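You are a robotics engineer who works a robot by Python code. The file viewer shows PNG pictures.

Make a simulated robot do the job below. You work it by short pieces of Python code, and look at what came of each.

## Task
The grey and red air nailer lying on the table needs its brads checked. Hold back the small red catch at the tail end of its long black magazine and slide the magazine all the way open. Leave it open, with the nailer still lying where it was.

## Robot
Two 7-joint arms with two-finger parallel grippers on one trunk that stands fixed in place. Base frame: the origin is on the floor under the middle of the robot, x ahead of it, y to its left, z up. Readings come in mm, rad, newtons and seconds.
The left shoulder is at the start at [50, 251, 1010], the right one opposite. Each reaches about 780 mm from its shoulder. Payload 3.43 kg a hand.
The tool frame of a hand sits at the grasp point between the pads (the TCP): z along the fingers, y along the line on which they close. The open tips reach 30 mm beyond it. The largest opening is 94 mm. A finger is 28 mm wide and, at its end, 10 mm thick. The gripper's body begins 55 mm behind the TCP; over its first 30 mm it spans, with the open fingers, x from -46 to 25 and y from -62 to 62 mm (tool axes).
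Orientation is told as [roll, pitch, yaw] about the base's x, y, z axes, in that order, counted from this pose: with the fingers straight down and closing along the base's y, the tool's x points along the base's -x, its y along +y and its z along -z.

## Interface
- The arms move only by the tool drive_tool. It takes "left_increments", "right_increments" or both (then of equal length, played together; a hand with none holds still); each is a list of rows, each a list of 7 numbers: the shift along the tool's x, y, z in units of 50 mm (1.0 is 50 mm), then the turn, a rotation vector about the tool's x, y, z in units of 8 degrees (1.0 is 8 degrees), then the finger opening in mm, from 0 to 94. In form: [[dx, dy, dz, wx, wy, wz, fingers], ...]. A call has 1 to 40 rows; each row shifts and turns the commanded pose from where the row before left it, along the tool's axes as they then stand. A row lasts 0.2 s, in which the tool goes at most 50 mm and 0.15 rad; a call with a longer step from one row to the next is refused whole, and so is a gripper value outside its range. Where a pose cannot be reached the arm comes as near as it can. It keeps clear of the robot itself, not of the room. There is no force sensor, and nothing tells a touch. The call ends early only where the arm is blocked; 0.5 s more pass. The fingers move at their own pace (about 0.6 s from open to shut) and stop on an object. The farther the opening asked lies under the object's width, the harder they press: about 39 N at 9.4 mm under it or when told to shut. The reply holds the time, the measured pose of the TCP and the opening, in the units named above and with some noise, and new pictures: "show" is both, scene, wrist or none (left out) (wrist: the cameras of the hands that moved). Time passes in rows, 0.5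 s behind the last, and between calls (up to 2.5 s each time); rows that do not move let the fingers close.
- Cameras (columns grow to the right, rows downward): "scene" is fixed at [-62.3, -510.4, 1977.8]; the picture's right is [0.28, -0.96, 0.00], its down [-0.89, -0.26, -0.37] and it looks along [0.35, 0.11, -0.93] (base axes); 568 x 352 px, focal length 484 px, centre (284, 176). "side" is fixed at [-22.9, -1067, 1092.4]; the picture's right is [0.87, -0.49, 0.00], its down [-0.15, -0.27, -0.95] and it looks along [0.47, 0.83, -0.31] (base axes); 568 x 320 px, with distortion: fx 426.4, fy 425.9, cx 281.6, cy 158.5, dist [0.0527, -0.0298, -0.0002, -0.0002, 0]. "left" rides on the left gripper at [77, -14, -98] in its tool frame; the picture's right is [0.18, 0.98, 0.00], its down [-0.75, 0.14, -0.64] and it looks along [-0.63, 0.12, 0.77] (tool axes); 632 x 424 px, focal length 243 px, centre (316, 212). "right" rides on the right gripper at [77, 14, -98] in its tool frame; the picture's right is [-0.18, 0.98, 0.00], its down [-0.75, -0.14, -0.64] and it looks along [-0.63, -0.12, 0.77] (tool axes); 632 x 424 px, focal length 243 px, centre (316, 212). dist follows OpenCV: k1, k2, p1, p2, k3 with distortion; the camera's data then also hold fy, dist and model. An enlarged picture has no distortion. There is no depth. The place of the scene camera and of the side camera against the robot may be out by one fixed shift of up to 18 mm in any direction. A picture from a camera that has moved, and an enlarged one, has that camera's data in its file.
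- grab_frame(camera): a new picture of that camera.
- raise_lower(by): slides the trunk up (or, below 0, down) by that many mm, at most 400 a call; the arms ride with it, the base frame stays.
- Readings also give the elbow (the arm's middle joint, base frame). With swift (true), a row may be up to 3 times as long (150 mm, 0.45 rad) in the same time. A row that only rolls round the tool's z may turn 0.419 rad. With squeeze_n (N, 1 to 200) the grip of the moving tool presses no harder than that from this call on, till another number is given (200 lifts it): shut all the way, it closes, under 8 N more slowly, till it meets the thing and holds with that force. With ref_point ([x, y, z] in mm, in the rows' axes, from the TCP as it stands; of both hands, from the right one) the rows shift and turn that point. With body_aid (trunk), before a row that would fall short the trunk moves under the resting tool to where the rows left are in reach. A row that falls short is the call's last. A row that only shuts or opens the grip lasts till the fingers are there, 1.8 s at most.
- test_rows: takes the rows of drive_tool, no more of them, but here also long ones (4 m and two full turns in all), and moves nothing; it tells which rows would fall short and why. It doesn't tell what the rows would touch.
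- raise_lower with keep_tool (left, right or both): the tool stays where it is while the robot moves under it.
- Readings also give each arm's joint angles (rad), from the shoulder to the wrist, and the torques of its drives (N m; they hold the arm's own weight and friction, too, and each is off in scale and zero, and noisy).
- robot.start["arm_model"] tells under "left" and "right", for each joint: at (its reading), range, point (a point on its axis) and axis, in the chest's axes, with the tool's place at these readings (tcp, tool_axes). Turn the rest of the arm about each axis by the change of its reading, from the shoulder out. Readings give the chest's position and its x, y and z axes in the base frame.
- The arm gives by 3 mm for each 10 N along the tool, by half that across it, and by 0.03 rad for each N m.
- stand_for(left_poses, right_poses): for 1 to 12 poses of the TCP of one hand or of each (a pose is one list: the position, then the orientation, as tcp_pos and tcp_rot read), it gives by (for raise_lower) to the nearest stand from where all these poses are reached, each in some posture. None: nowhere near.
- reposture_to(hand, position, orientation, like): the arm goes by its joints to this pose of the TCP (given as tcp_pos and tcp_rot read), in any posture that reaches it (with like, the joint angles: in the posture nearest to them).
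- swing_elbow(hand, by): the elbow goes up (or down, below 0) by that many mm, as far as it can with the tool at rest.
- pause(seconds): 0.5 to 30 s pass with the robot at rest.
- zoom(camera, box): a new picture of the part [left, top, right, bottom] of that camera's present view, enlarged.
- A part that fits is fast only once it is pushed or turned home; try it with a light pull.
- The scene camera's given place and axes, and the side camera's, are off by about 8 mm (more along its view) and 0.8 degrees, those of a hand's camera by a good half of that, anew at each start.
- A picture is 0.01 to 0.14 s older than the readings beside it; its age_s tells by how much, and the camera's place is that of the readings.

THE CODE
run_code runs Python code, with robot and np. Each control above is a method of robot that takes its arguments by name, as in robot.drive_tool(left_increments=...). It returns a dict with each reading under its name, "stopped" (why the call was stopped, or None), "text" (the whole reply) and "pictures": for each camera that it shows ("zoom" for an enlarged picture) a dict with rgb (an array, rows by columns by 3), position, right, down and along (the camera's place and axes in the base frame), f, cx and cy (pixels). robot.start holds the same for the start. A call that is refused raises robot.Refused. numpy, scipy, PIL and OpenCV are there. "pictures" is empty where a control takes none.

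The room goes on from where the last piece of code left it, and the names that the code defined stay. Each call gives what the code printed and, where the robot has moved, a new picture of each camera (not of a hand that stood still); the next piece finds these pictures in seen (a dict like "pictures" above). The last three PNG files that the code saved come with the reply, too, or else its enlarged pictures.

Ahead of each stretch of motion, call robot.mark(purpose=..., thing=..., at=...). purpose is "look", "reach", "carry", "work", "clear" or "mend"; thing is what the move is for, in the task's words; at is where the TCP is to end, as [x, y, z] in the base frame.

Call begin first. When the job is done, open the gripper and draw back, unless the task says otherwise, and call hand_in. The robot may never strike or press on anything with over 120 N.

Request:
begin()

```text
The code runs in /workdir/runs/start0.
t: 0.0
left_tcp_pos: [396.4, -80.4, 1021.3]
left_tcp_rot: [0.0, -0.001, -0.002]
left_opening: 93.7
left_joint angles: [1.817, -0.206, -1.145, 1.11, 1.632, -2.011, 1.381]
left_joint torques: [12.12, 1.4, 4.69, -0.03, -0.11, -0.01, 0.02]
left_elbow: [325.8, 172.8, 1089.0]
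right_tcp_pos: [359.4, -403.5, 967.8]
right_tcp_rot: [0.0, -0.001, 0.0]
right_opening: 94.1
right_joint angles: [-0.161, 2.046, 0.356, 1.892, -1.073, 1.576, -2.695]
right_joint torques: [6.21, 7.98, 5.28, -2.19, -0.11, 0.13, -0.02]
right_elbow: [91.7, -514.9, 1147.1]
trunk travel left (down, up): [-225.0, 207.0]
chest position: [-0.0, 0.5, 1009.0]
chest axes: [[1.0, 0.0, 0.0], [0.0, 1.0, 0.0], [0.0, 0.0, 1.0]]
at 0 s; pictures: scene, right, left, side
```

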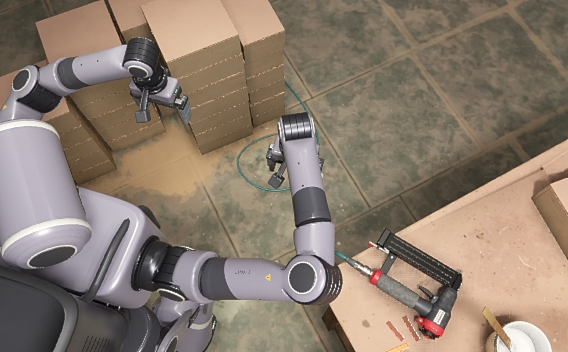

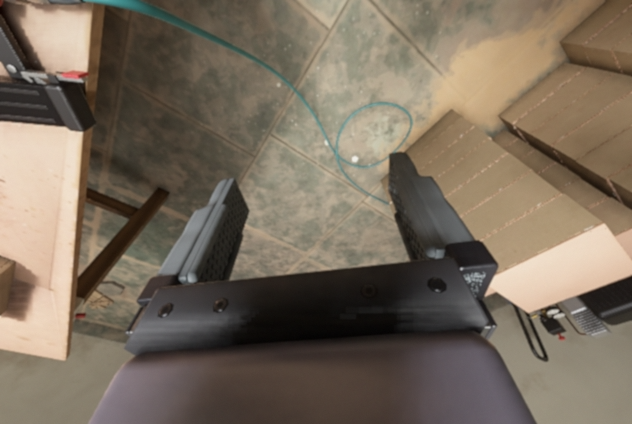

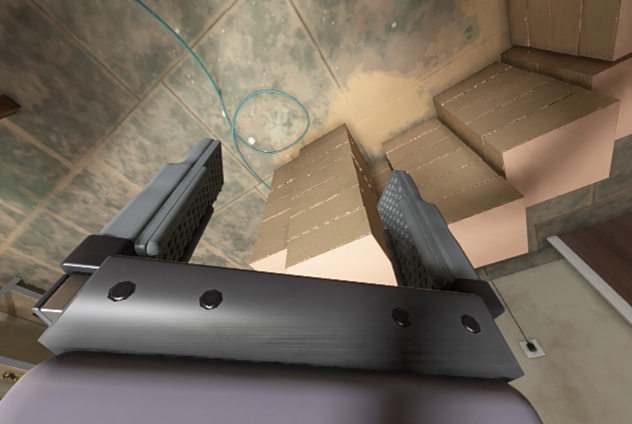

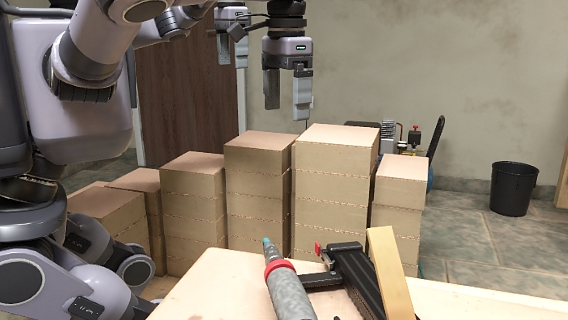

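```python
from PIL import Image
import json
print(robot.start.keys())
print(robot.start['arm_model'])
for k,v in robot.start['pictures'].items():
    print(k,{a:b for a,b in v.items() if a!='rgb'})
z=robot.zoom(camera='scene',box=[330,210,490,350])
print(z['text'])
z2=robot.zoom(camera='side',box=[240,210,430,320])
z3=robot.zoom(camera='right',box=[0,0,160,150])
```

```text
dict_keys(['stopped', 'text', 't', 'left_tcp_pos', 'left_tcp_rot', 'left_opening', 'left_joint angles', 'left_joint torques', 'left_elbow', 'right_tcp_pos', 'right_tcp_rot', 'right_opening', 'right_joint angles', 'right_joint torques', 'right_elbow', 'trunk travel left (down, up)', 'chest position', 'chest axes', 'pictures', 'arm_model'])
{'left': {'at': [1.81689, -0.2056, -1.14424, 1.10985, 1.63153, -2.0101, 1.38108], 'range': [[-1.15192, 2.96706], [-0.40143, 2.56563], [-2.56563, 2.56563], [0.03491, 2.51327], [-2.86234, 2.86234], [-2.00713, 2.00713], [-3.00197, 3.00197]], 'point': [[50.0, 186.7, 0.0], [50.0, 251.1, 0.0], [134.8, 232.9, 21.3], [326.9, 172.6, 78.1], [362.2, 94.9, 118.3], [395.6, -79.2, 201.5], [395.6, -79.2, 146.5]], 'axis': [[0.0, -1.0, 0.0], [-0.2436, 0.0, 0.9699], [-0.9495, 0.2042, -0.2384], [0.1398, -0.405, -0.9036], [-0.1706, 0.889, -0.4249], [-0.9821, -0.1885, -0.0003], [-0.0002, -0.0005, 1.0]], 'slides': [False, False, False, False, False, False, False], 'tcp': [395.6, -79.1, 11.5], 'tool_axes': [[-1.0, 0.0001, -0.0002], [0.0001, 1.0, 0.0005], [0.0002, 0.0005, -1.0]]}, 'right': {'at': [-0.16057, 2.0457, 0.35552, 1.89211, -1.0732, 1.57568, -2.69444], 'range': [[-1.15192, 2.96706], [-0.40143, 2.56563], [-2.56563, 2.56563], [0.03491, 2.51327], [-2.86234, 2.86234], [-2.00713, 2.00713], [-3.00197, 3.00197]], 'point': [[50.0, -186.7, 0.0], [50.0, -251.1, 0.0], [56.5, -330.5, 40.3], [91.3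, -512.6, 137.4], [181.9, -488.7, 147.5], [358.6, -404.1, 148.5], [358.6, -404.1, 93.5]], 'axis': [[0.0, -1.0, 0.0], [-0.9871, 0.0, 0.1599], [0.0731, -0.8894, 0.4513], [-0.2103, 0.4286, 0.8787], [0.9019, 0.4319, 0.0052], [-0.4319, 0.9019, 0.0], [0.0003, 0.0001, -1.0]], 'slides': [False, False, False, False, False, False, False], 'tcp': [358.6, -404.1, -41.5], 'tool_axes': [[-1.0, 0.0006, -0.0003], [0.0006, 1.0, 0.0001], [0.0003, 0.0001, -1.0]]}}
scene {'position': array([ -62.3, -510.4, 1977.8]), 'right': array([ 0.2849, -0.9585,  0.    ]), 'down': array([-0.8906, -0.2647, -0.3699]), 'along': array([ 0.3545,  0.1054, -0.9291]), 'f': 483.6, 'cx': 284.0, 'cy': 176.0, 'age_s': 0.031}
right {'position': array([ 281.9, -389.3, 1066.6]), 'right': array([1.827e-01, 9.832e-01, 1.000e-04]), 'down': array([ 0.7531, -0.1399,  0.6428]), 'along': array([ 0.632 , -0.1174, -0.766 ]), 'f': 242.6, 'cx': 316.0, 'cy': 212.0, 'age_s': 0.021}
left {'position': array([ 318.4,  -93.6, 1119.4]), 'right': array([-1.834e-01,  9.830e-01, -3.000e-04]), 'down': array([0.7528, 0.1407, 0.6431]), 'along': array([ 0.6322,  0.1178, -0.7658]), 'f': 242.6, 'cx': 316.0, 'cy': 212.0, 'age_s': 0.023}
side {'position': array([  -22.9, -1067. ,  1092.4]), 'right': array([ 0.8709, -0.4914,  0.    ]), 'down': array([-0.1503, -0.2664, -0.9521]), 'along': array([ 0.4679,  0.8292, -0.3059]), 'f': 426.4, 'cx': 281.6, 'cy': 158.5, 'fy': 425.9, 'dist': array([ 0.0527, -0.0298, -0.0002, -0.0002,  0.    ]), 'model': 'radial', 'age_s': 0.043}
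2.51 times; it has an f, cx and cy of its own
at 0 s; pictures: 002_zoom.png, 003_zoom.png, 004_zoom.png
```

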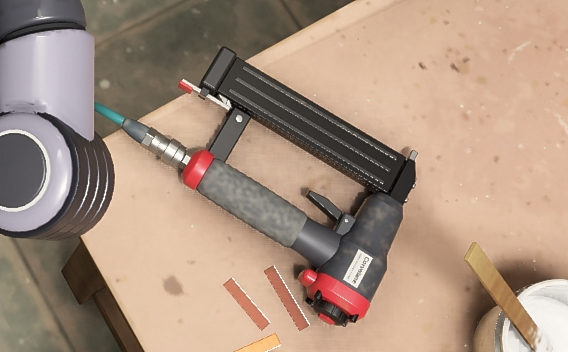

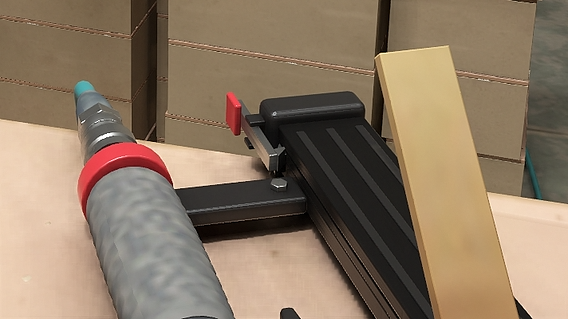

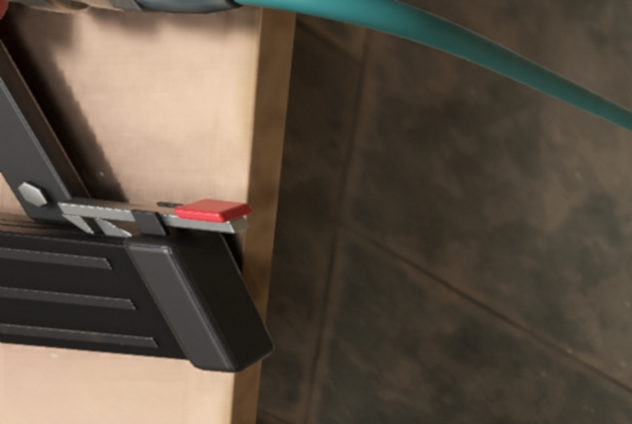

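```python
Z={}
Z['sc']=robot.zoom(camera='scene',box=[355,220,415,270])['pictures']['zoom']
Z['si']=robot.zoom(camera='side',box=[300,230,380,290])['pictures']['zoom']
Z['r']=robot.zoom(camera='right',box=[0,55,105,140])['pictures']['zoom']
for k,v in Z.items():
    print(k,v['rgb'].shape,{a:b for a,b in v.items() if a!='rgb'})
```

```text
sc (352, 568, 3) {'position': array([ -62.3, -510.4, 1977.8]), 'right': array([ 0.2849, -0.9585,  0.    ]), 'down': array([-0.8906, -0.2647, -0.3699]), 'along': array([ 0.3545,  0.1054, -0.9291]), 'f': 3404.2, 'cx': -427.0, 'cy': -309.8, 'age_s': 0.031}
si (319, 568, 3) {'position': array([  -22.9, -1067. ,  1092.4]), 'right': array([ 0.8709, -0.4914,  0.    ]), 'down': array([-0.1503, -0.2664, -0.9521]), 'along': array([ 0.4679,  0.8292, -0.3059]), 'f': 2278.4, 'cx': -27.0, 'cy': -381.3, 'age_s': 0.043}
r (424, 632, 3) {'position': array([ 281.9, -389.3, 1066.6]), 'right': array([1.827e-01, 9.832e-01, 1.000e-04]), 'down': array([ 0.7531, -0.1399,  0.6428]), 'along': array([ 0.632 , -0.1174, -0.766 ]), 'f': 1209.9, 'cx': 1576.3, 'cy': 783.2, 'age_s': 0.021}
at 0 s; pictures: 005_zoom.png, 006_zoom.png, 007_zoom.png
```

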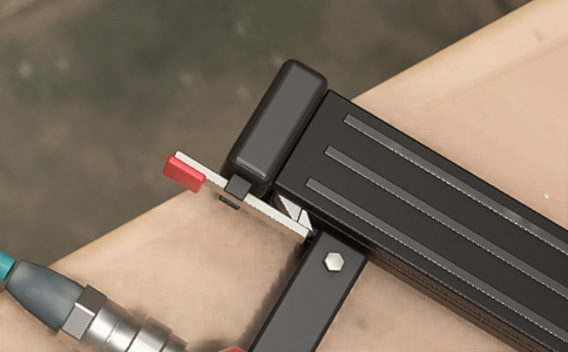

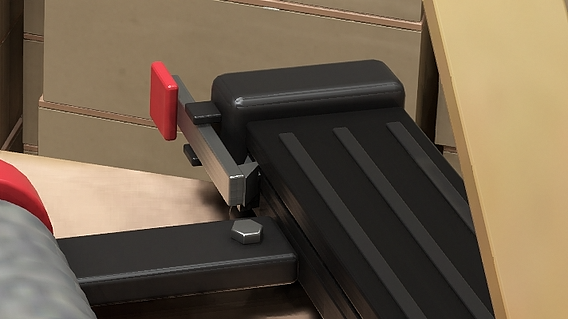

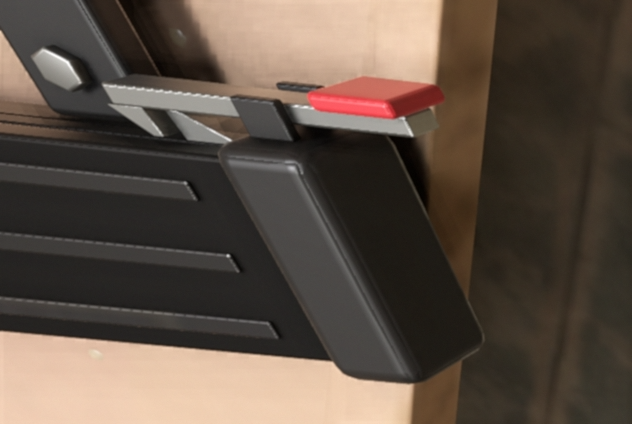

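```python
def ray(p,u,v):
    d=np.array(p['along'])+np.array(p['right'])*(u-p['cx'])/p['f']+np.array(p['down'])*(v-p['cy'])/p['f']
    return np.array(p['position'],float), d/np.linalg.norm(d)
def tri(obs):
    A=np.zeros((3,3));b=np.zeros(3);rs=[]
    for p,u,v in obs:
        o,d=ray(p,u,v);M=np.eye(3)-np.outer(d,d);A+=M;b+=M@o;rs.append((o,M))
    x=np.linalg.solve(A,b)
    return x,[round(float(np.linalg.norm(M@(x-o))),1) for o,M in rs]
def proj(p,x):
    d=np.array(x)-p['position'];z=d@p['along']
    return np.array([p['cx']+p['f']*(d@p['right'])/z,p['cy']+p['f']*(d@p['down'])/z])
def onz(p,u,v,z):
    o,d=ray(p,u,v);return o+d*(z-o[2])/d[2]
np.set_printoptions(precision=1,suppress=True)
sc,si,r=Z['sc'],Z['si'],Z['r']
pts={'bolt':[(sc,334,261),(si,247,228),(r,52,68)],
'pad top tail':[(sc,170,159),(si,156,63),(r,398,103)],
'pad top front':[(sc,202,180),(si,170,83),(r,311,97)],
'rib1 end':[(sc,309,182),(si,287,133),(r,190,190)],
'rib2 end':[(sc,328,150),(si,339,128),(r,236,262)],
'rib3 end':[(sc,347,118),(si,394,123),(r,274,329)],
'lever front top':[(sc,309,236),(si,236,178),(r,106,94)],
}
for k,o in pts.items():
    print(k,tri(o),tri(o[:2]),tri([o[0],o[2]]),tri(o[1:]))
```

```text
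bolt (array([ 264.8, -693.4,  791.1]), [5.1, 2.5, 6.8]) (array([ 260. , -694. ,  793.3]), [1.1, 1.1]) (array([ 266.3, -696.4,  787. ]), [5.6, 5.6]) (array([ 267.9, -691.6,  791.6]), [4.2, 4.2])
pad top tail (array([ 282.7, -627.8,  797.2]), [5.7, 2.8, 6.6]) (array([ 277.1, -629.9,  801.2]), [1.1, 1.1]) (array([ 284.8, -632.4,  788.2]), [5.1, 5.1]) (array([ 286.1, -624.4,  797.9]), [3.5, 3.5])
pad top front (array([ 278.2, -640.8,  799.3]), [5.8, 2.6, 7.0]) (array([ 272.8, -642.3,  802.5]), [1.3, 1.3]) (array([ 280.1, -644.8,  792.2]), [5.7, 5.7]) (array([ 281.7, -638. ,  800. ]), [3.9, 3.9])
rib1 end (array([ 288. , -677. ,  800.9]), [5.9, 2.4, 7.1]) (array([ 282.4, -678.4,  803.9]), [1.4, 1.4]) (array([ 289.7, -680.6,  795.4]), [6.0, 6.0]) (array([ 291.6, -674.3,  801.5]), [3.9, 3.9])
rib2 end (array([ 301.4, -680.8,  800.4]), [6.0, 2.6, 7.3]) (array([ 295.4, -682.4,  803.6]), [1.1, 1.1]) (array([ 303.4, -684.6,  794.9]), [6.2, 6.2]) (array([ 305.1, -677.8,  800.9]), [4.1, 4.1])
rib3 end (array([ 314.9, -685. ,  800.2]), [6.1, 2.3, 7.3]) (array([ 308.9, -686.6,  803.2]), [1.3, 1.3]) (array([ 316.8, -688.4,  795.4]), [6.3, 6.3]) (array([ 318.7, -682.2,  800.8]), [3.9, 3.9])
lever front top (array([ 270.1, -681.9,  796.4]), [5.6, 2.8, 7.4]) (array([ 264.6, -682.9,  799.3]), [1.1, 1.1]) (array([ 271.8, -685.6,  791.1]), [6.0, 6.0]) (array([ 273.6, -679.3,  797. ]), [4.5, 4.5])
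at 0 s; pictures: none, as the robot has not moved
```

```python
s0=z['pictures']['zoom']
print({a:b for a,b in s0.items() if a!='rgb'})
for n,(u,v) in {'rib3 tail':(245,68),'rib3 nose':(396,158),'rib1 tail':(232,91),'rib1 nose':(388,184),'cap far':(226,47),'cap near':(203,85),'pad':(185,86),'bolt':(239,119),'nose':(413,152),'head':(333,310),'hose':(125,123),'grip':(250,200)}.items():
    print(n,onz(s0,u,v,803))
for n,(u,v) in {'cap far tail':(291,59),'cap far front':(327,80),'cap near tail':(225,165),'cap near front':(262,187),'pad tail out':(164,170),'pad tail in':(171,156),'pad front out':(197,192),'pad front in':(205,178),'lever tail':(177,152),'pivot':(238,187),'lever front':(308,238),'rail corner':(331,91),'rail corner2':(275,186),'rail far':(568,229)}.items():
    print(n,onz(sc,u,v,803))
a=z2['pictures']['zoom']
Image.fromarray(robot.zoom(camera='scene',box=[400,250,490,345])['pictures']['zoom']['rgb']).save('a.png')
Image.fromarray(robot.zoom(camera='side',box=[130,230,568,320])['pictures']['zoom']['rgb']).save('b.png')
```

```text
{'position': array([ -62.3, -510.4, 1977.8]), 'right': array([ 0.3, -1. ,  0. ]), 'down': array([-0.9, -0.3, -0.4]), 'along': array([ 0.4,  0.1, -0.9]), 'f': 1215.8, 'cx': -32.8, 'cy': -85.5, 'age_s': 0.031}
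rib3 tail [ 307.5 -687.4  803. ]
rib3 nose [ 261.6 -844.9  803. ]
rib1 tail [ 281.1 -679.9  803. ]
rib1 nose [ 234.8 -841.6  803. ]
cap far [ 323.2 -664.9  803. ]
cap near [ 278.8 -651.3  803. ]
pad [ 272.8 -634.5  803. ]
bolt [ 255.8 -692.2  803. ]
nose [ 272.1 -859.7  803. ]
head [ 106.2 -811.6  803. ]
hose [ 220.3 -586.6  803. ]
grip [ 182.4 -718.2  803. ]
cap far tail [ 323.3 -662.5  803. ]
cap far front [ 319.4 -676.3  803. ]
cap near tail [ 278.9 -648.3  803. ]
cap near front [ 274.9 -662.4  803. ]
pad tail out [ 271.1 -628.1  803. ]
pad tail in [ 276.7 -629.3  803. ]
pad front out [ 266.7 -641.   803. ]
pad front in [ 272.4 -642.6  803. ]
lever tail [ 278.7 -631.1  803. ]
pivot [ 272.5 -654.4  803. ]
lever front [ 261.8 -681.7  803. ]
rail corner [ 315.8 -678.5  803. ]
rail corner2 [ 276.6 -666.7  803. ]
rail far [ 290.8 -768.1  803. ]
at 0 s; pictures: a.png, b.png
```

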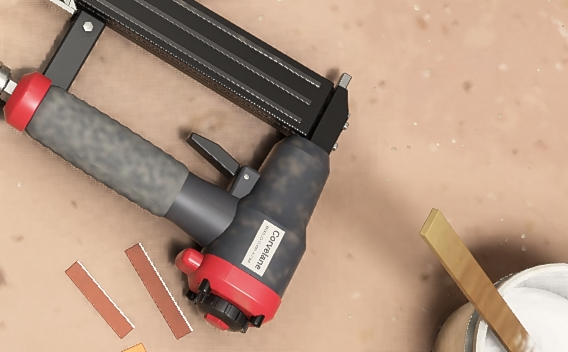

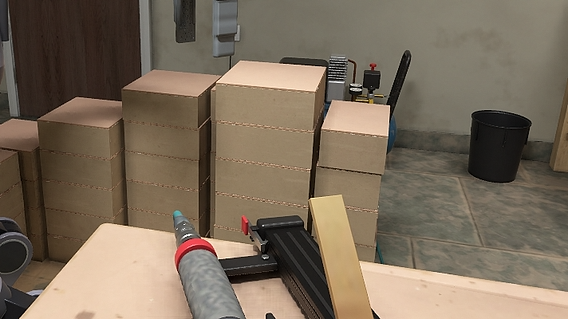

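```python
from scipy.spatial.transform import Rotation as Rot
np.set_printoptions(precision=2,suppress=True)
R0=np.diag([-1.,1,-1])
def Rm(rpy): return Rot.from_euler('xyz',rpy).as_matrix()@R0
def mkrows(p0,Ra,poses):
    rows=[];p=np.array(p0,float);R=Ra
    for q,Q,g in poses:
        d=R.T@(np.array(q)-p)/50
        w=Rot.from_matrix(R.T@Q).as_rotvec()/np.radians(8)
        rows.append([*map(float,d),*map(float,w),float(g)]);p=np.array(q,float);R=Q
    return rows
def ease(n):
    t=np.arange(1,n+1)/n
    return 0.5*(t)+0.5*(3*t**2-2*t**3) if n<6 else 0.25*t+0.75*(3*t**2-2*t**3)
def line(p0,Ra,p1,Rb,n,g0,g1):
    w=Rot.from_matrix(Ra.T@Rb).as_rotvec()
    return [(np.array(p0)+(np.array(p1)-np.array(p0))*s,Ra@Rot.from_rotvec(w*s).as_matrix(),g0+(g1-g0)*s) for s in ease(n)]
st=robot.start
P=np.array(st['right_tcp_pos']);Rc=Rm(st['right_tcp_rot'])
yaw=np.radians(-106.1)
Rg=Rm([0,0,yaw]);print(Rg)
Ph=np.array([299.,-648,875])
poses=line(P,Rc,Ph,Rg,18,94,80)
rows=mkrows(P,Rc,poses)
print(np.abs(np.array(rows)).max(0))
av=Rg[:,0]
full=poses+[(Ph-[0,0,70],Rg,80),(Ph-[0,0,70]+av*80,Rg,80),(Ph-[0,0,70]+av*170,Rg,80)]
print(robot.test_rows(right_increments=mkrows(P,Rc,full))['text'])
```

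```text
[[ 0.28  0.96  0.  ]
 [ 0.96 -0.28  0.  ]
 [ 0.    0.   -1.  ]]
[ 0.3   0.35  0.14  0.    0.    1.01 93.71]
every row is in reach
at 0 s; pictures: scene, side
```

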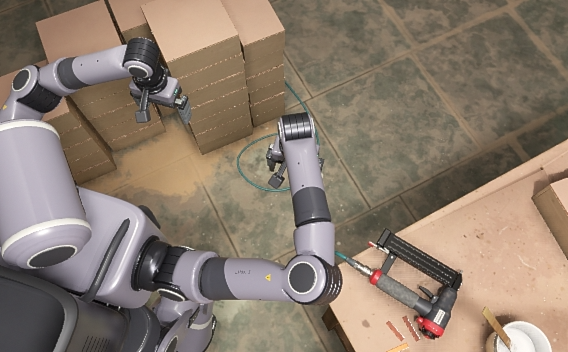

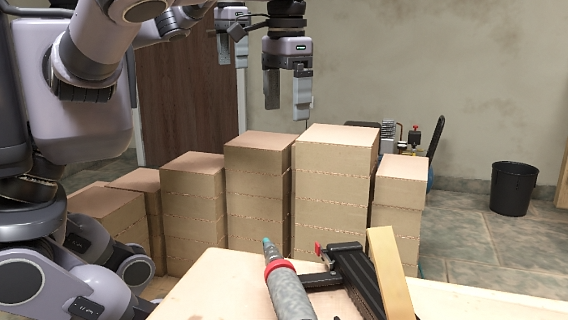

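```python
ref_scene=robot.zoom(camera='scene',box=[395,255,485,345])['pictures']['zoom']
Ph=np.array([302.,-648,875])
robot.mark(purpose='reach',thing='red catch and end cap of the magazine',at=[302,-648,875])
res=robot.drive_tool(right_increments=mkrows(P,Rc,line(P,Rc,Ph,Rg,18,94,82)))
print(res['text'])
P=Ph.copy();Rc=Rg.copy()
H1=robot.grab_frame(camera='right')['pictures']['right']
zz=robot.zoom(camera='right',box=[200,60,410,200]);Z1=zz['pictures']['zoom']
print({a:b for a,b in Z1.items() if a!='rgb'})
```

```text
t: 4.6
left_tcp_pos: [396.4, -80.4, 1021.3]
left_tcp_rot: [0.0, -0.001, -0.002]
left_opening: 93.7
left_joint angles: [1.817, -0.206, -1.145, 1.11, 1.632, -2.011, 1.381]
left_joint torques: [12.1, 1.3, 4.62, -0.1, -0.11, -0.02, 0.01]
left_elbow: [325.8, 172.8, 1089.0]
right_tcp_pos: [301.9, -649.1, 875.3]
right_tcp_rot: [0.0, 0.001, -1.849]
right_opening: 81.5
right_joint angles: [0.396, 1.873, -0.569, 1.403, -1.269, 1.468, -1.618]
right_joint torques: [3.51, 12.23, 6.1, -1.19, -0.14, 0.17, 0.04]
right_elbow: [35.8, -537.9, 1085.9]
right joints allow a turn about the tool's z of: [5.411, -1.396]
trunk travel left (down, up): [-225.0, 207.0]
chest position: [-0.0, 0.5, 1009.0]
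chest axes: [[1.0, 0.0, 0.0], [0.0, 1.0, 0.0], [0.0, 0.0, 1.0]]
{'position': array([ 337.1, -578.2,  972.5]), 'right': array([ 0.89, -0.45, -0.  ]), 'down': array([-0.34, -0.69,  0.64]), 'along': array([-0.29, -0.57, -0.77]), 'f': 730.0, 'cx': 349.1, 'cy': 458.8, 'age_s': 0.036}
at 5 s; pictures: scene, right, side, 012_zoom.png, 015_zoom.png
```

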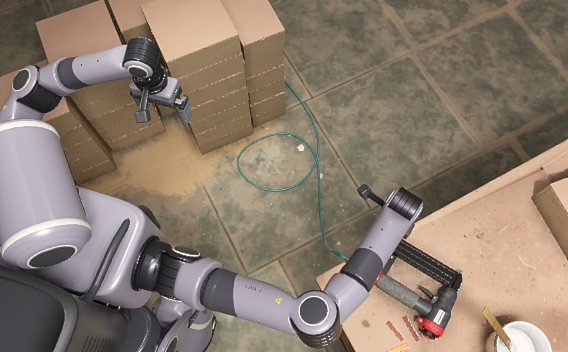

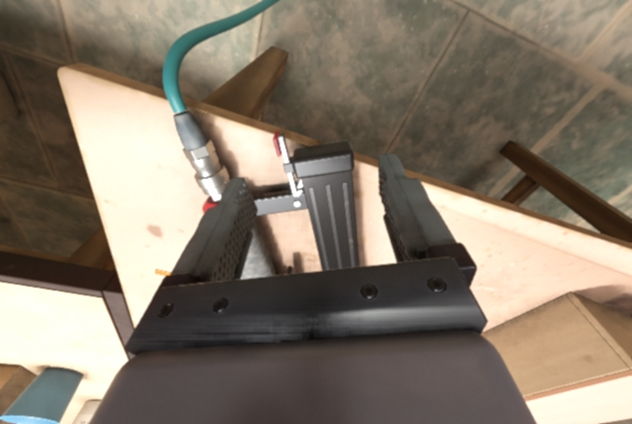

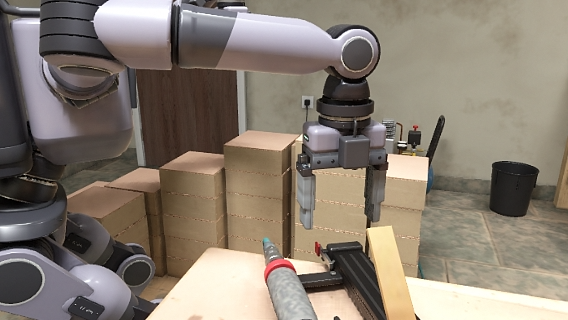

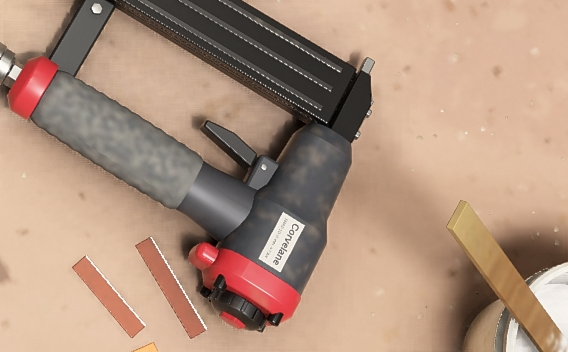

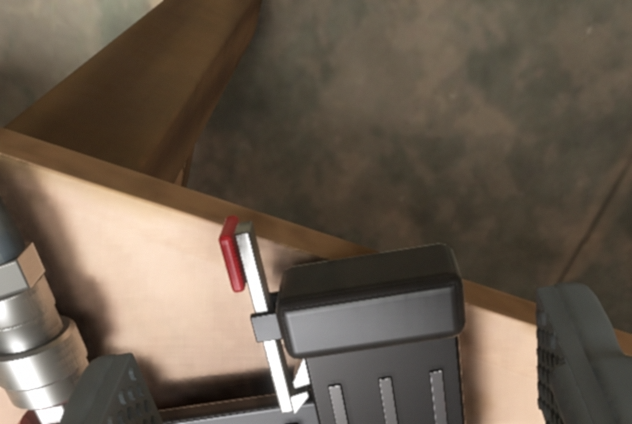

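```python
Z2=robot.zoom(camera='right',box=[262,125,367,215])['pictures']['zoom']
S2=robot.zoom(camera='side',box=[280,190,410,300])['pictures']['zoom']
S3=robot.zoom(camera='side',box=[290,200,390,256])['pictures']['zoom']
for v in (Z2,S2,S3):print({a:b for a,b in v.items() if a!='rgb'})
```

```text
{'position': array([ 337.1, -578.2,  972.5]), 'right': array([ 0.89, -0.45, -0.  ]), 'down': array([-0.34, -0.69,  0.64]), 'along': array([-0.29, -0.57, -0.77]), 'f': 1142.7, 'cx': 323.1, 'cy': 409.9, 'age_s': 0.036}
{'position': array([  -22.9, -1067. ,  1092.4]), 'right': array([ 0.87, -0.49,  0.  ]), 'down': array([-0.15, -0.27, -0.95]), 'along': array([ 0.47,  0.83, -0.31]), 'f': 1242.4, 'cx': 100.0, 'cy': -91.6, 'age_s': 0.025}
{'position': array([  -22.9, -1067. ,  1092.4]), 'right': array([ 0.87, -0.49,  0.  ]), 'down': array([-0.15, -0.27, -0.95]), 'along': array([ 0.47,  0.83, -0.31]), 'f': 2429.4, 'cx': -47.9, 'cy': -236.0, 'age_s': 0.025}
at 5 s; pictures: 017_zoom.png, 018_zoom.png, 019_zoom.png
```

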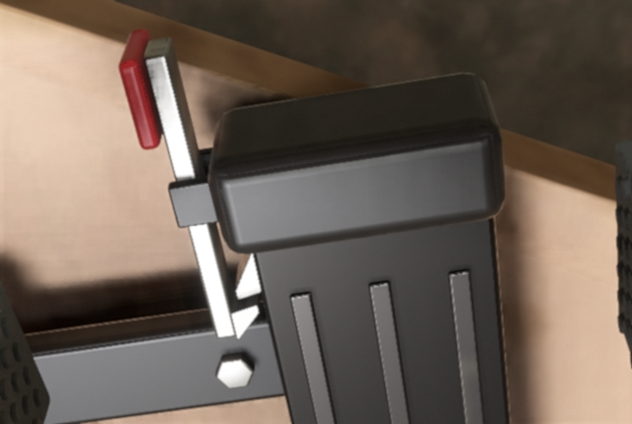

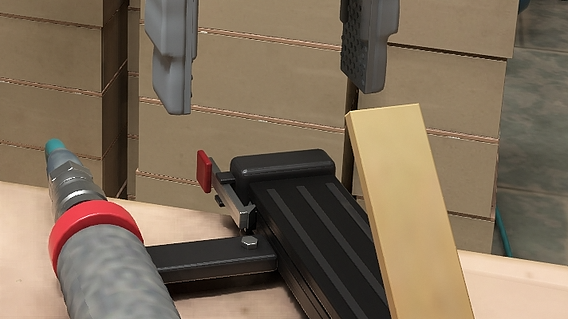

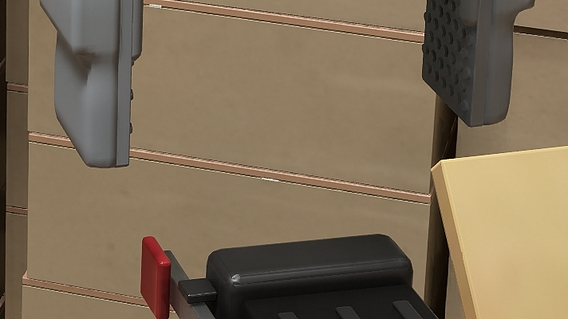

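```python
Pm=np.array(res['right_tcp_pos']);Rmm=Rm(res['right_tcp_rot'])
T=lambda x:Rmm.T@(np.array(x)-Pm)
ob={'bolt':[(r,52,68),(Z2,234,372),(sc,334,261),(si,247,228)],
'rib1':[(r,190,190),(Z2,301,295),(sc,309,182),(si,287,133)],
'rib2':[(r,236,262),(Z2,379,284),(sc,328,150),(si,339,128)],
'rib3':[(r,274,329),(Z2,458,272),(sc,347,118),(si,394,123)],
'lever front top':[(r,106,94),(Z2,226,336),(sc,309,236),(si,236,178)],
'pad top tail':[(r,398,103),(Z2,131,63),(sc,170,159),(si,156,63)],
'pad top front':[(r,311,97),(Z2,150,147),(sc,202,180),(si,170,83)],
}
for k,o in ob.items():
    x,e=tri(o[:2]);y,e2=tri(o[2:]);w,e3=tri([o[1],o[3]])
    print(k,x,e,'tool',T(x),'| fixed',y,x-y,'| hand+side',w,e3)
# fingertips in side view
for sy in(-1,1):
    for sx in(-1,1):
        for th in (0,10):
            x=Pm+Rmm@np.array([sx*14,sy*(81.5/2+th),30]);print(sy,sx,th,proj(S3,x),proj(Z1,x))
```

```text
bolt [ 269.3  -681.31  808.74] [4.6, 4.6] tool [-39.99 -22.51  66.52] | fixed [ 260.   -694.04  793.31] [ 9.29 12.73 15.43] | hand+side [ 259.57 -695.25  794.51] [0.6, 0.6]
rib1 [ 290.85 -667.14  816.28] [5.3, 5.3] tool [-20.44  -5.67  59.  ] | fixed [ 282.41 -678.42  803.86] [ 8.44 11.28 12.42] | hand+side [ 282.96 -678.94  804.41] [0.5, 0.5]
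rib2 [ 303.42 -670.82  815.93] [5.7, 5.7] tool [-20.53   7.43  59.35] | fixed [ 295.44 -682.4   803.59] [ 7.98 11.58 12.34] | hand+side [ 295.98 -683.02  804.1 ] [0.3, 0.3]
rib3 [ 315.92 -674.41  816.09] [5.8, 5.8] tool [-20.55  20.43  59.19] | fixed [ 308.95 -686.61  803.19] [ 6.97 12.19 12.91] | hand+side [ 309.43 -687.26  803.73] [0.4, 0.4]
lever front top [ 274.48 -670.44  813.67] [5.0, 5.0] tool [-28.11 -20.51  61.6 ] | fixed [ 264.58 -682.91  799.3 ] [ 9.9  12.48 14.37] | hand+side [ 264.74 -683.51  799.95] [0.5, 0.5]
pad top tail [ 284.56 -625.06  805.51] [5.9, 5.9] tool [ 18.28 -23.27  69.81] | fixed [ 277.1  -629.92  801.16] [7.46 4.85 4.35] | hand+side [ 277.98 -630.08  801.41] [0.2, 0.2]
pad top front [ 281.05 -636.36  810.12] [5.5, 5.5] tool [  6.46 -23.55  65.18] | fixed [ 272.76 -642.34  802.53] [8.29 5.98 7.6 ] | hand+side [ 273.6  -642.94  803.06] [0.2, 0.2]
-1 -1 0 [133.16 125.68] [181.18 437.69]
-1 -1 10 [ 90.93 130.29] [138.43 444.15]
-1 1 0 [97.59 74.35] [134.53 328.43]
-1 1 10 [57.12 78.56] [ 86.96 336.57]
1 -1 0 [465.05  89.41] [554.39 381.28]
1 -1 10 [504.33  85.12] [603.47 373.86]
1 1 0 [416.13  41.22] [553.43 256.79]
1 1 10 [453.88  37.29] [608.99 247.29]
at 5 s; pictures: none, as the robot has not moved
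```

```python
F1=robot.zoom(camera='right',box=[175,165,295,285])['pictures']['zoom']
F2=robot.zoom(camera='right',box=[350,145,480,275])['pictures']['zoom']
F3=robot.zoom(camera='side',box=[285,160,400,235])['pictures']['zoom']
for v in (F1,F2,F3):print({a:b for a,b in v.items() if a!='rgb'})
```

```text
{'position': array([ 337.1, -578.2,  972.5]), 'right': array([ 0.89, -0.45, -0.  ]), 'down': array([-0.34, -0.69,  0.64]), 'along': array([-0.29, -0.57, -0.77]), 'f': 857.0, 'cx': 602.2, 'cy': 166.1, 'age_s': 0.036}
{'position': array([ 337.1, -578.2,  972.5]), 'right': array([ 0.89, -0.45, -0.  ]), 'down': array([-0.34, -0.69,  0.64]), 'along': array([-0.29, -0.57, -0.77]), 'f': 791.1, 'cx': -6.9, 'cy': 218.5, 'age_s': 0.036}
{'position': array([  -22.9, -1067. ,  1092.4]), 'right': array([ 0.87, -0.49,  0.  ]), 'down': array([-0.15, -0.27, -0.95]), 'along': array([ 0.47,  0.83, -0.31]), 'f': 1814.9, 'cx': 25.6, 'cy': -6.6, 'age_s': 0.025}
at 5 s; pictures: 020_zoom.png, 021_zoom.png, 022_zoom.png
```

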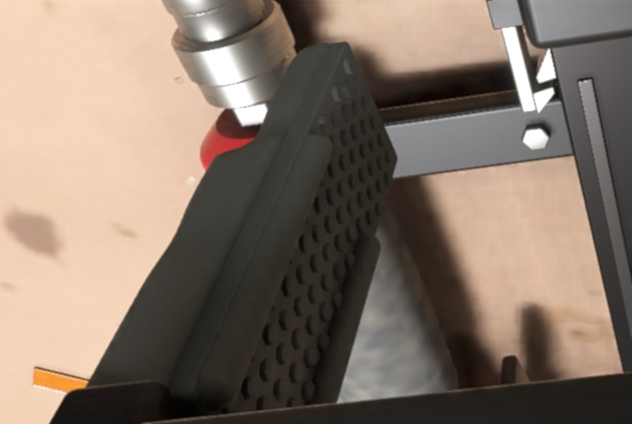

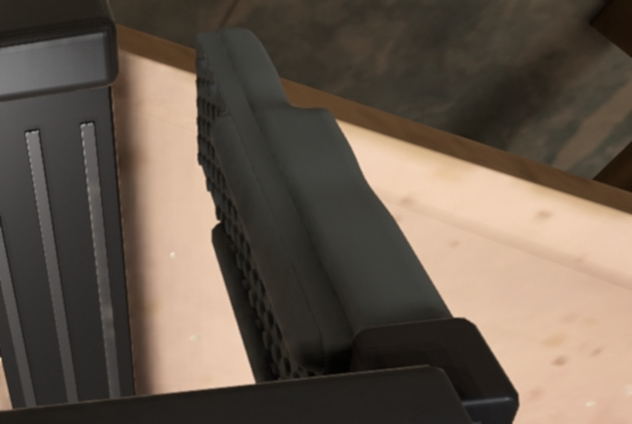

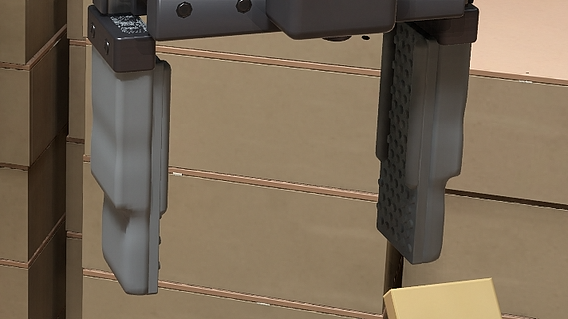

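```python
from scipy.optimize import least_squares
P0m=np.array(st['right_tcp_pos']);R0m=Rm(st['right_tcp_rot'])
def adj(p,kind,x):
    q=dict(p);C=np.array([p['right'],p['down'],p['along']]).T
    i={'h':0,'si':6,'sc':12}[kind]
    C2=C@Rot.from_rotvec(x[i:i+3]).as_matrix()
    pos=np.array(p['position'])+C@x[i+3:i+6]
    if kind!='h':pos=pos+x[18:21]
    q.update(position=pos,right=C2[:,0],down=C2[:,1],along=C2[:,2]);return q
def kind(p):
    if abs(p['position'][2]-1977.8)<1:return 'sc'
    if abs(p['position'][1]+1067)<1:return 'si'
    return 'h'
names=list(ob)
fing=[(F1,347,42,1,-1),(F1,397,160,-1,-1),(F2,197,34,1,1),(F2,199,165,-1,1),(S3,130,165,-1,-1),(S3,470,126,-1,1),(S3,423,78,1,1)]
def resid(x,extra=True):
    e=[]
    for i in (0,6,12):
        s=0.55 if i==0 else 1
        e+=list(x[i:i+3]/np.radians(0.5*s));e+=list(x[i+3:i+6]/(np.array([4,4,6])*s))
    e+=list(x[18:21]/8)
    w,off,tz=x[21:24];e+=[(w-13)/1.5,(off-1)/1,(tz-29.5)/1]
    for j,n in enumerate(names):
        X=x[24+3*j:27+3*j]
        for p,u,v in ob[n]:
            e+=list((proj(adj(p,kind(p),x),X)-[u,v])/(4 if 'pad' in n else 2.5))
    for p,u,v,sx,sy in fing:
        X=Pm+Rmm@np.array([sx*w,sy*(81.7/2+off),tz])
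        e+=list((proj(adj(p,kind(p),x),X)-[u,v])/4)
    return np.array(e)
x0=np.zeros(24+3*len(names));x0[21:24]=[13,1,29.5]
for j,n in enumerate(names):x0[24+3*j:27+3*j]=tri(ob[n])[0]
sol=least_squares(resid,x0,x_scale='jac');X=sol.x
cov=np.linalg.inv(sol.jac.T@sol.jac);sd=np.sqrt(np.diag(cov))
print('cost',sol.cost*2,len(sol.fun)-len(X))
for i in (0,6,12):print(np.degrees(X[i:i+3]),X[i+3:i+6])
print(X[18:24]);print(sol.fun[-14:])
for j,n in enumerate(names):print(n,X[24+3*j:27+3*j],'tool',T(X[24+3*j:27+3*j]),sd[24+3*j:27+3*j])
A=lambda p:adj(p,kind(p),X)
```

```text
cost 29.365038489294893 49
[ 0.03  0.05 -0.31] [ 1.89 -3.7  -8.51]
[-0.06 -0.01 -0.08] [-0.01 -1.1   1.04]
[ 0.15 -0.07 -0.14] [-0.29 -0.61 -1.15]
[ 2.61  4.25  6.43 14.08  0.91 29.71]
[ 0.18  0.2   0.67  0.62  0.04  0.01  0.11 -1.47 -0.11 -0.18  0.53  0.
 -0.16 -0.62]
bolt [ 264.94 -688.03  799.84] tool [-47.66 -24.85  75.41] [0.51 0.67 1.26]
rib1 [ 288.22 -671.58  809.33] tool [-25.44  -6.98  65.94] [0.46 0.61 1.21]
rib2 [ 301.61 -675.45  808.86] tool [-25.48   6.95  66.42] [0.46 0.64 1.22]
rib3 [ 314.96 -679.65  808.6 ] tool [-25.86  20.94  66.68] [0.47 0.66 1.23]
lever front top [ 270.41 -676.22  805.09] tool [-34.79 -22.83  70.18] [0.49 0.62 1.23]
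pad top tail [ 282.8  -622.86  805.48] tool [ 19.92 -25.57  69.84] [0.52 0.61 1.38]
pad top front [ 278.56 -635.77  807.71] tool [  6.34 -26.1   67.59] [0.54 0.65 1.36]
at 5 s; pictures: none, as the robot has not moved
```

```python
aZ2,aZ1,ar,asi,asc,aH1=map(A,(Z2,Z1,r,si,sc,H1))
def show(n,o):
    x,e=tri(o);print(n,x,'tool',T(x),e);return x
show('bracket tail out',[(aZ2,169,186),(ar,280,101),(asi,185,104)])
show('bracket front out',[(aZ2,178,226),(ar,231,97),(asi,194,116)])
show('cap top near tail',[(aZ2,221,181),(ar,300,165),(asc,231,163)])
show('cap top far tail',[(aZ2,489,140),(ar,413,376),(asc,293,63)])
show('cap bot far tail',[(aZ2,478,75),(ar,483,340)])
show('cap bot near tail',[(aZ2,226,111),(ar,390,137)])
show('pad bot tail',[(aZ2,143,31),(ar,442,90),(asi,155,118)])
show('lever tail top',[(aZ2,165,56),(ar,411,135),(asc,178,152)])
for n,(u,v,z_) in {'cap far tail':(497,138,808),'cap far front':(504,210,808),'cap near tail':(210,178,808),'cap near front':(232,252,808),'pad out tail':(120,66,806),'pad out front':(140,146,806),'hook tip':(259,307,803),'tooth tip':(236,298,803),'tooth base':(261,291,803),'rail near':(258,254,808),'rail far':(494,220,808),'rib2 end':(379,284,809),'rib2 low':(398,423,809)}.items():
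    print(n,T(onz(aZ2,u,v,z_)))
# magazine axis
as0=A(s0)
for zt in (809,815):
    print(T(onz(as0,396,158,zt))-T(onz(as0,245,68,809)),T(onz(as0,388,184,zt))-T(onz(as0,232,91,809)))
ZM=robot.zoom(camera='right',box=[275,165,385,275])['pictures']['zoom']
ZT=robot.zoom(camera='right',box=[40,40,220,160])['pictures']['zoom']
ST=robot.zoom(camera='side',box=[180,230,290,300])['pictures']['zoom']
```

```text
bracket tail out [ 277.65 -643.67  806.32] tool [ -1.5  -24.81  68.98] [0.4, 0.4, 0.1]
bracket front out [ 275.37 -650.87  807.35] tool [ -9.05 -25.03  67.94] [0.1, 0.1, 0.0]
cap top near tail [ 287.21 -644.36  810.79] tool [  0.46 -15.42  64.51] [0.7, 0.8, 1.1]
cap top far tail [ 328.81 -657.33  809.73] tool [-0.59 28.13 65.57] [0.6, 0.4, 0.4]
cap bot far tail [ 329.41 -657.54  786.9 ] tool [-0.65 28.77 88.4 ] [0.1, 0.1]
cap bot near tail [ 287.72 -643.02  789.05] tool [  1.86 -15.31  86.25] [0.2, 0.2]
pad bot tail [ 282.39 -623.86  790.89] tool [ 18.83 -25.7   84.43] [0.3, 0.3, 0.1]
lever tail top [ 287.42 -625.73  802.71] tool [ 18.42 -20.35  72.61] [0.1, 0.3, 0.3]
cap far tail [-2.08 29.61 67.3 ]
cap far front [-15.43  29.67  67.28]
cap near tail [ -0.84 -17.43  67.3 ]
cap near front [-15.35 -17.14  67.28]
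pad out tail [ 19.51 -26.94  69.32]
pad out front [  5.82 -27.69  69.31]
hook tip [-30.78 -16.    72.27]
tooth tip [-28.08 -19.71  72.27]
tooth base [-27.39 -14.88  72.27]
rail near [-16.54 -12.81  67.28]
rail far [-17.06  27.86  67.28]
rib2 end [-25.71   6.9   66.27]
rib2 low [-58.04   5.75  66.24]
[-164.36   -0.49   -0.16] [-168.47    0.25   -0.17]
[-163.18   -2.57   -6.16] [-167.27   -1.69   -6.17]
at 5 s; pictures: 023_zoom.png, 024_zoom.png, 025_zoom.png
```

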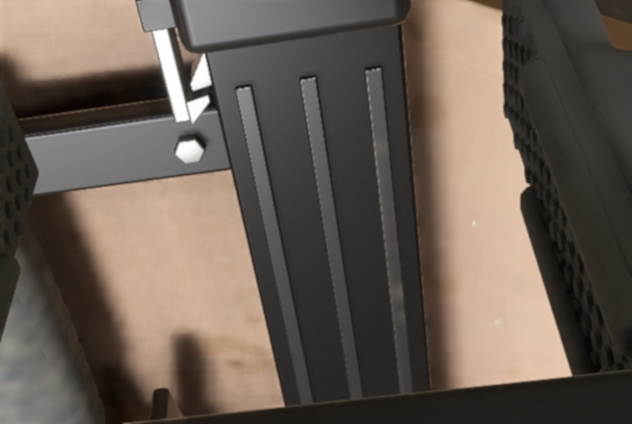

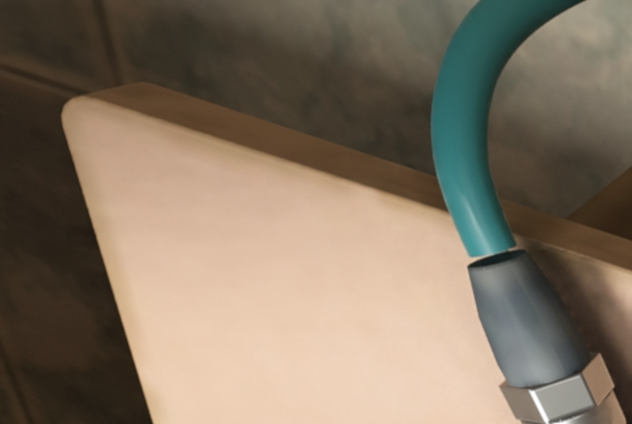

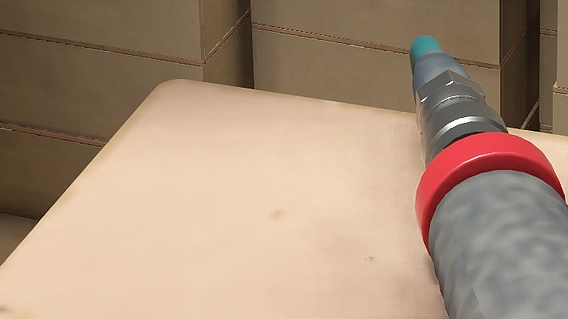

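```python
show('table corner',[(A(ZT),70,102),(A(ST),168,84)])
def plane(p,u1,v1,u2,v2):
    n=np.cross(ray(p,u1,v1)[1],ray(p,u2,v2)[1]);return n/np.linalg.norm(n)
SM=robot.zoom(camera='side',box=[320,245,400,320])['pictures']['zoom']
aZM=A(ZM)
Ns=[plane(aZM,244,87,304,403),plane(aZM,307,77,355,398),plane(aZM,374,68,406,392),plane(as0,245,68,396,158),plane(as0,232,91,388,184),plane(asi,287,133,437,312),plane(asi,339,128,481,285)]
u_,s_,vt=np.linalg.svd(np.array(Ns));d=vt[-1]*np.sign(vt[-1][1]);print(d,np.degrees(np.arctan2(d[0],d[1])),np.degrees(np.arcsin(d[2])),np.array(Ns)@d*1000)
```

```text
table corner [ 163.67 -519.76  778.53] tool [  86.31 -168.44   96.86] [0.2, 0.2]
[ 0.3   0.95 -0.11] 17.437523959968278 -6.261439099507989 [-3.83 -6.04 -0.84 13.99  7.37 -4.87 -7.34]
at 5 s; pictures: 026_zoom.png
```

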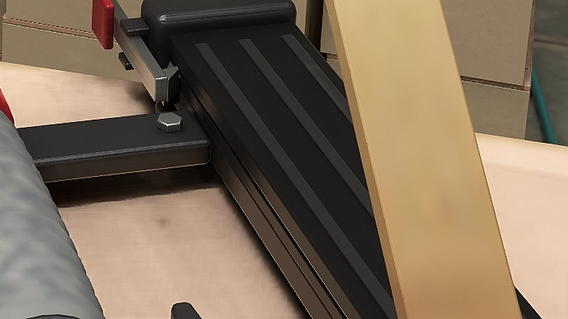

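```python
import cv2
from scipy.ndimage import map_coordinates,gaussian_filter
def trace(p,a,b,hw,n=30,t0=0.08,t1=0.92):
    g=gaussian_filter(p['rgb'].astype(float).mean(2),0.8)
    a=np.array(a,float);b=np.array(b,float);d=(b-a)/np.linalg.norm(b-a);nn=np.array([-d[1],d[0]])
    pts=[];s=np.linspace(-hw,hw,81)
    for t in np.linspace(t0,t1,n):
        c=a+(b-a)*t
        pr=np.mean([map_coordinates(g,[c[1]+s*nn[1]+k*d[1],c[0]+s*nn[0]+k*d[0]],order=1,mode='nearest') for k in range(-4,5)],0)
        base=np.linspace(pr[:6].mean(),pr[-6:].mean(),81);q=pr-base
        w=(q>0.4*np.percentile(q,85))*1.0
        pts.append(c+nn*(w@s)/w.sum())
    pts=np.array(pts);m=pts.mean(0);v=np.linalg.svd(pts-m)[2][0];v*=np.sign(v@d)
    rr=(pts-m)@np.array([-v[1],v[0]])
    return m+v*((a-m)@v),m+v*((b-m)@v),rr.std()
SCM=robot.zoom(camera='scene',box=[400,240,470,295])['pictures']['zoom']
Ls=[(ZM,(244,87),(304,403),15),(ZM,(307,77),(355,398),15),(ZM,(374,68),(406,392),15),
(SM,(201,44),(388,291),14),(SM,(246,40),(368,180),14),(SM,(290,35),(348,97),11),
(sc,(309,182),(560,327),13),(sc,(328,150),(560,284),13),(sc,(347,118),(560,241),13),
(r,(190,190),(2,172),18),(r,(236,262),(2,242),18),(r,(274,329),(2,306),18)]
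Ns=[]
for p,a_,b_,hw in Ls:
    e0,e1,sd_=trace(p,a_,b_,hw);print(a_,b_,e0,e1,round(sd_,2))
    Ns.append(plane(A(p),*e0,*e1))
Ns=np.array(Ns)
for idx in ([0,1,2,3,4],[0,1,2,3,4,6,7,8],[0,1,2,6,7,8],[0,1,2,3,4,6,7,8,9,10,11]):
    d=np.linalg.svd(Ns[idx])[2][-1];d*=np.sign(d[1]);print(np.degrees(np.arctan2(d[0],d[1])),np.degrees(np.arcsin(d[2])),Ns@d*1000)
```

```text
(244, 87) (304, 403) [242.23  87.36] [306.41 402.51] 0.08
(307, 77) (355, 398) [306.53  77.07] [356.1  397.83] 0.08
(374, 68) (406, 392) [371.85  68.23] [405.87 392.01] 0.15
(201, 44) (388, 291) [200.55  44.32] [381.49 295.68] 0.34
(246, 40) (368, 180) [241.43  44.11] [365.55 182.21] 4.6
(290, 35) (348, 97) [285.59  41.2 ] [353.4   89.41] 2.65
(309, 182) (560, 327) [309.01 181.99] [557.18 331.67] 0.09
(328, 150) (560, 284) [328.04 149.93] [557.77 287.71] 0.08
(347, 118) (560, 241) [346.8  118.33] [558.22 244.  ] 0.14
(190, 190) (2, 172) [189.96 190.38] [  2.09 171.08] 0.09
(236, 262) (2, 242) [235.92 262.87] [  2.19 240.04] 0.09
(274, 329) (2, 306) [273.91 329.98] [  2.16 304.35] 0.12
17.00881671152254 -4.551366385312003 [  -3.32   -1.14    1.44   23.24  -21.14 -130.56   10.51   11.01    9.96
   10.52   12.33   15.59]
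17.192201338626873 -4.295490637504729 [  -5.9    -4.1    -1.88   18.12  -26.43 -135.98    6.1     6.56    5.48
    6.02    7.7    10.83]
17.044476089419913 -2.7705193798624057 [   0.16   -0.16   -0.08    5.61  -41.21 -154.61    0.35    0.54   -0.81
   -0.44    0.08    2.07]
17.25601477458708 -4.0437988030121925 [  -6.42   -4.98   -3.12   14.77  -30.07 -140.03    3.69    4.11    2.99
    3.51    5.02    7.99]
at 5 s; pictures: 027_zoom.png
```

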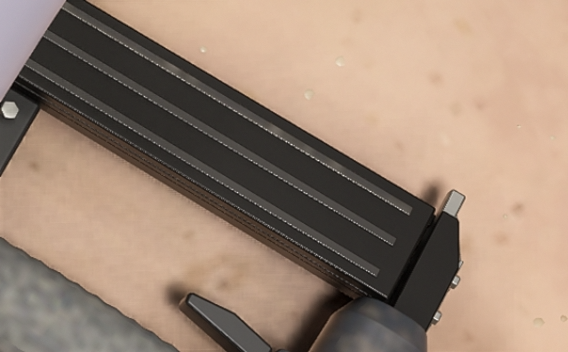

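```python
idx=[0,1,2,3,6,7,8,9,10,11]
d=np.linalg.svd(Ns[idx])[2][-1];d*=np.sign(d[1]);print(np.degrees(np.arctan2(d[0],d[1])),np.degrees(np.arcsin(d[2])))
b0=np.array([d[1],-d[0],0]);b0/=np.linalg.norm(b0);b0=b0+np.array([0,0,-np.tan(np.radians(1.6))]);b0-=d*(d@b0);b0/=np.linalg.norm(b0)
Rn=np.array([d,b0,np.cross(d,b0)]).T;print(Rn)
W=lambda t:Pm+Rmm@np.array(t,float)
O=W([-5.3,-21.8,76.5])  # pivot, mid height
N=lambda x:Rn.T@(np.array(x)-O)
for n,t in {'cap far tail':(-2,29.6,67.3),'cap far front':(-15.4,29.7,67.3),'pad out tail':(19.5,-26.9,69.3),'pad out front':(5.8,-27.7,69.3),'brk':(-1.5,-24.8,69),'brk2':(-9,-25,68),'pad bot':(18.8,-25.7,84.4),'rail far':(-17,27.9,67.3)}.items():print(n,N(W(t)))
# hose
def teal(p):
    c=p['rgb'].astype(int);m=(c[...,1]-c[...,0]>30)&(c[...,2]-c[...,0]>25)&(abs(c[...,1]-c[...,2])<30);v,u=np.nonzero(m);return np.c_[u,v]
SC=robot.grab_frame(camera='scene')['pictures']['scene'];tp=teal(SC);tp=tp[tp[:,1]>190]
for u,v in [(178,105),(172,75),(178,50),(200,33),(240,17),(272,2)]:
    o,dd=ray(aH1,u,v);ts=np.arange(150,700,2.);e=[np.min(np.linalg.norm(tp-proj(A(SC),o+t*dd),axis=1)) for t in ts]
    k=int(np.argmin(e));print(o+ts[k]*dd,'nailer frame',N(o+ts[k]*dd),round(e[k],1))
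```

```text
17.0170715461835 -2.5034708345532874
[[ 0.29  0.96 -0.04]
 [ 0.96 -0.29 -0.03]
 [-0.04 -0.03 -1.  ]]
cap far tail [  3.85  51.05 -10.81]
cap far front [ -9.53  51.42 -10.22]
pad out tail [24.35 -5.79 -8.14]
pad out front [10.65 -6.32 -7.51]
brk [ 3.4  -3.28 -7.57]
brk2 [-4.14 -3.36 -8.23]
pad bot [24.35 -4.16  6.94]
rail far [-11.16  49.65 -10.1 ]
[ 230.11 -574.85  794.57] nailer frame [ 55.75 -68.6    3.71] 0.3
[ 239.6  -558.91  791.73] nailer frame [ 73.88 -64.14   5.63] 0.2
[ 244.72 -548.05  772.03] nailer frame [ 86.61 -61.89  24.74] 0.7
[ 253.71 -543.84  740.3 ] nailer frame [ 94.65 -53.65  55.93] 2.8
[ 272.28 -543.55  671.89] nailer frame [103.34 -34.09 123.51] 3.8
[ 295.93 -541.14  582.56] nailer frame [116.47  -9.7  211.7 ] 5.5
at 5 s; pictures: none, as the robot has not moved
```

```python
phi=np.radians(11)
Rp=Rn@Rot.from_rotvec([0,0,phi]).as_matrix()
Pg=O+Rp@np.array([12.5,23.3,-18])
print(Pg,Rot.from_matrix(Rp@R0.T).as_euler('xyz'),Rp[:,0])
poses=[];n=9
w=Rot.from_matrix(Rc.T@Rp).as_rotvec()
sv=ease(n);sl=list(ease(5))+[1]*(n-5)
for a_,b_ in zip(sv,sl):
    q=P+(Pg-P)*np.array([b_,b_,a_]);poses.append((q,Rc@Rot.from_rotvec(w*b_).as_matrix(),82))
rows=mkrows(P,Rc,poses);print(np.array(rows))
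print(robot.test_rows(right_increments=mkrows(P,Rc,poses+[(Pg+d*s,Rp,82) for s in (50,100,150,180)]))['text'])
robot.mark(purpose='reach',thing='red catch and end cap of the magazine',at=[float(v) for v in Pg])
res=robot.drive_tool(right_increments=rows);P=Pg.copy();Rc=Rp.copy()
def rep(res):
    print(res['stopped'],res['t'],res['right_tcp_pos'],res['right_tcp_rot'],res['right_opening'],'err',np.array(res['right_tcp_pos'])-P,res['right_joint torques'])
rep(res)
G1=robot.zoom(camera='right',box=[200,130,420,280])['pictures']['zoom']
G2=robot.zoom(camera='side',box=[285,215,395,290])['pictures']['zoom']
```

```text
[ 306.63 -647.47  815.72] [-0.02 -0.05 -2.06] [ 0.47  0.88 -0.05]
[[ 0.01  0.01  0.06  0.03 -0.05  0.23 82.  ]
 [ 0.01  0.02  0.11  0.04 -0.07  0.33 82.  ]
 [ 0.01  0.02  0.15  0.04 -0.08  0.37 82.  ]
 [ 0.02  0.02  0.17  0.04 -0.07  0.33 82.  ]
 [ 0.01  0.01  0.18  0.03 -0.05  0.23 82.  ]
 [ 0.01  0.    0.17  0.    0.    0.   82.  ]
 [ 0.01  0.    0.15  0.    0.    0.   82.  ]
 [ 0.01  0.    0.11  0.    0.    0.   82.  ]
 [ 0.    0.    0.06  0.    0.    0.   82.  ]]
every row is in reach
None 6.8 [306.9, -648.7, 814.9] [-0.018, -0.047, -2.058] 82.1 err [ 0.27 -1.23 -0.82] [4.3, 12.47, 5.58, -1.15, -0.11, 0.01, 0.02]
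at 7 s; pictures: scene, right, side, 031_zoom.png, 032_zoom.png
```

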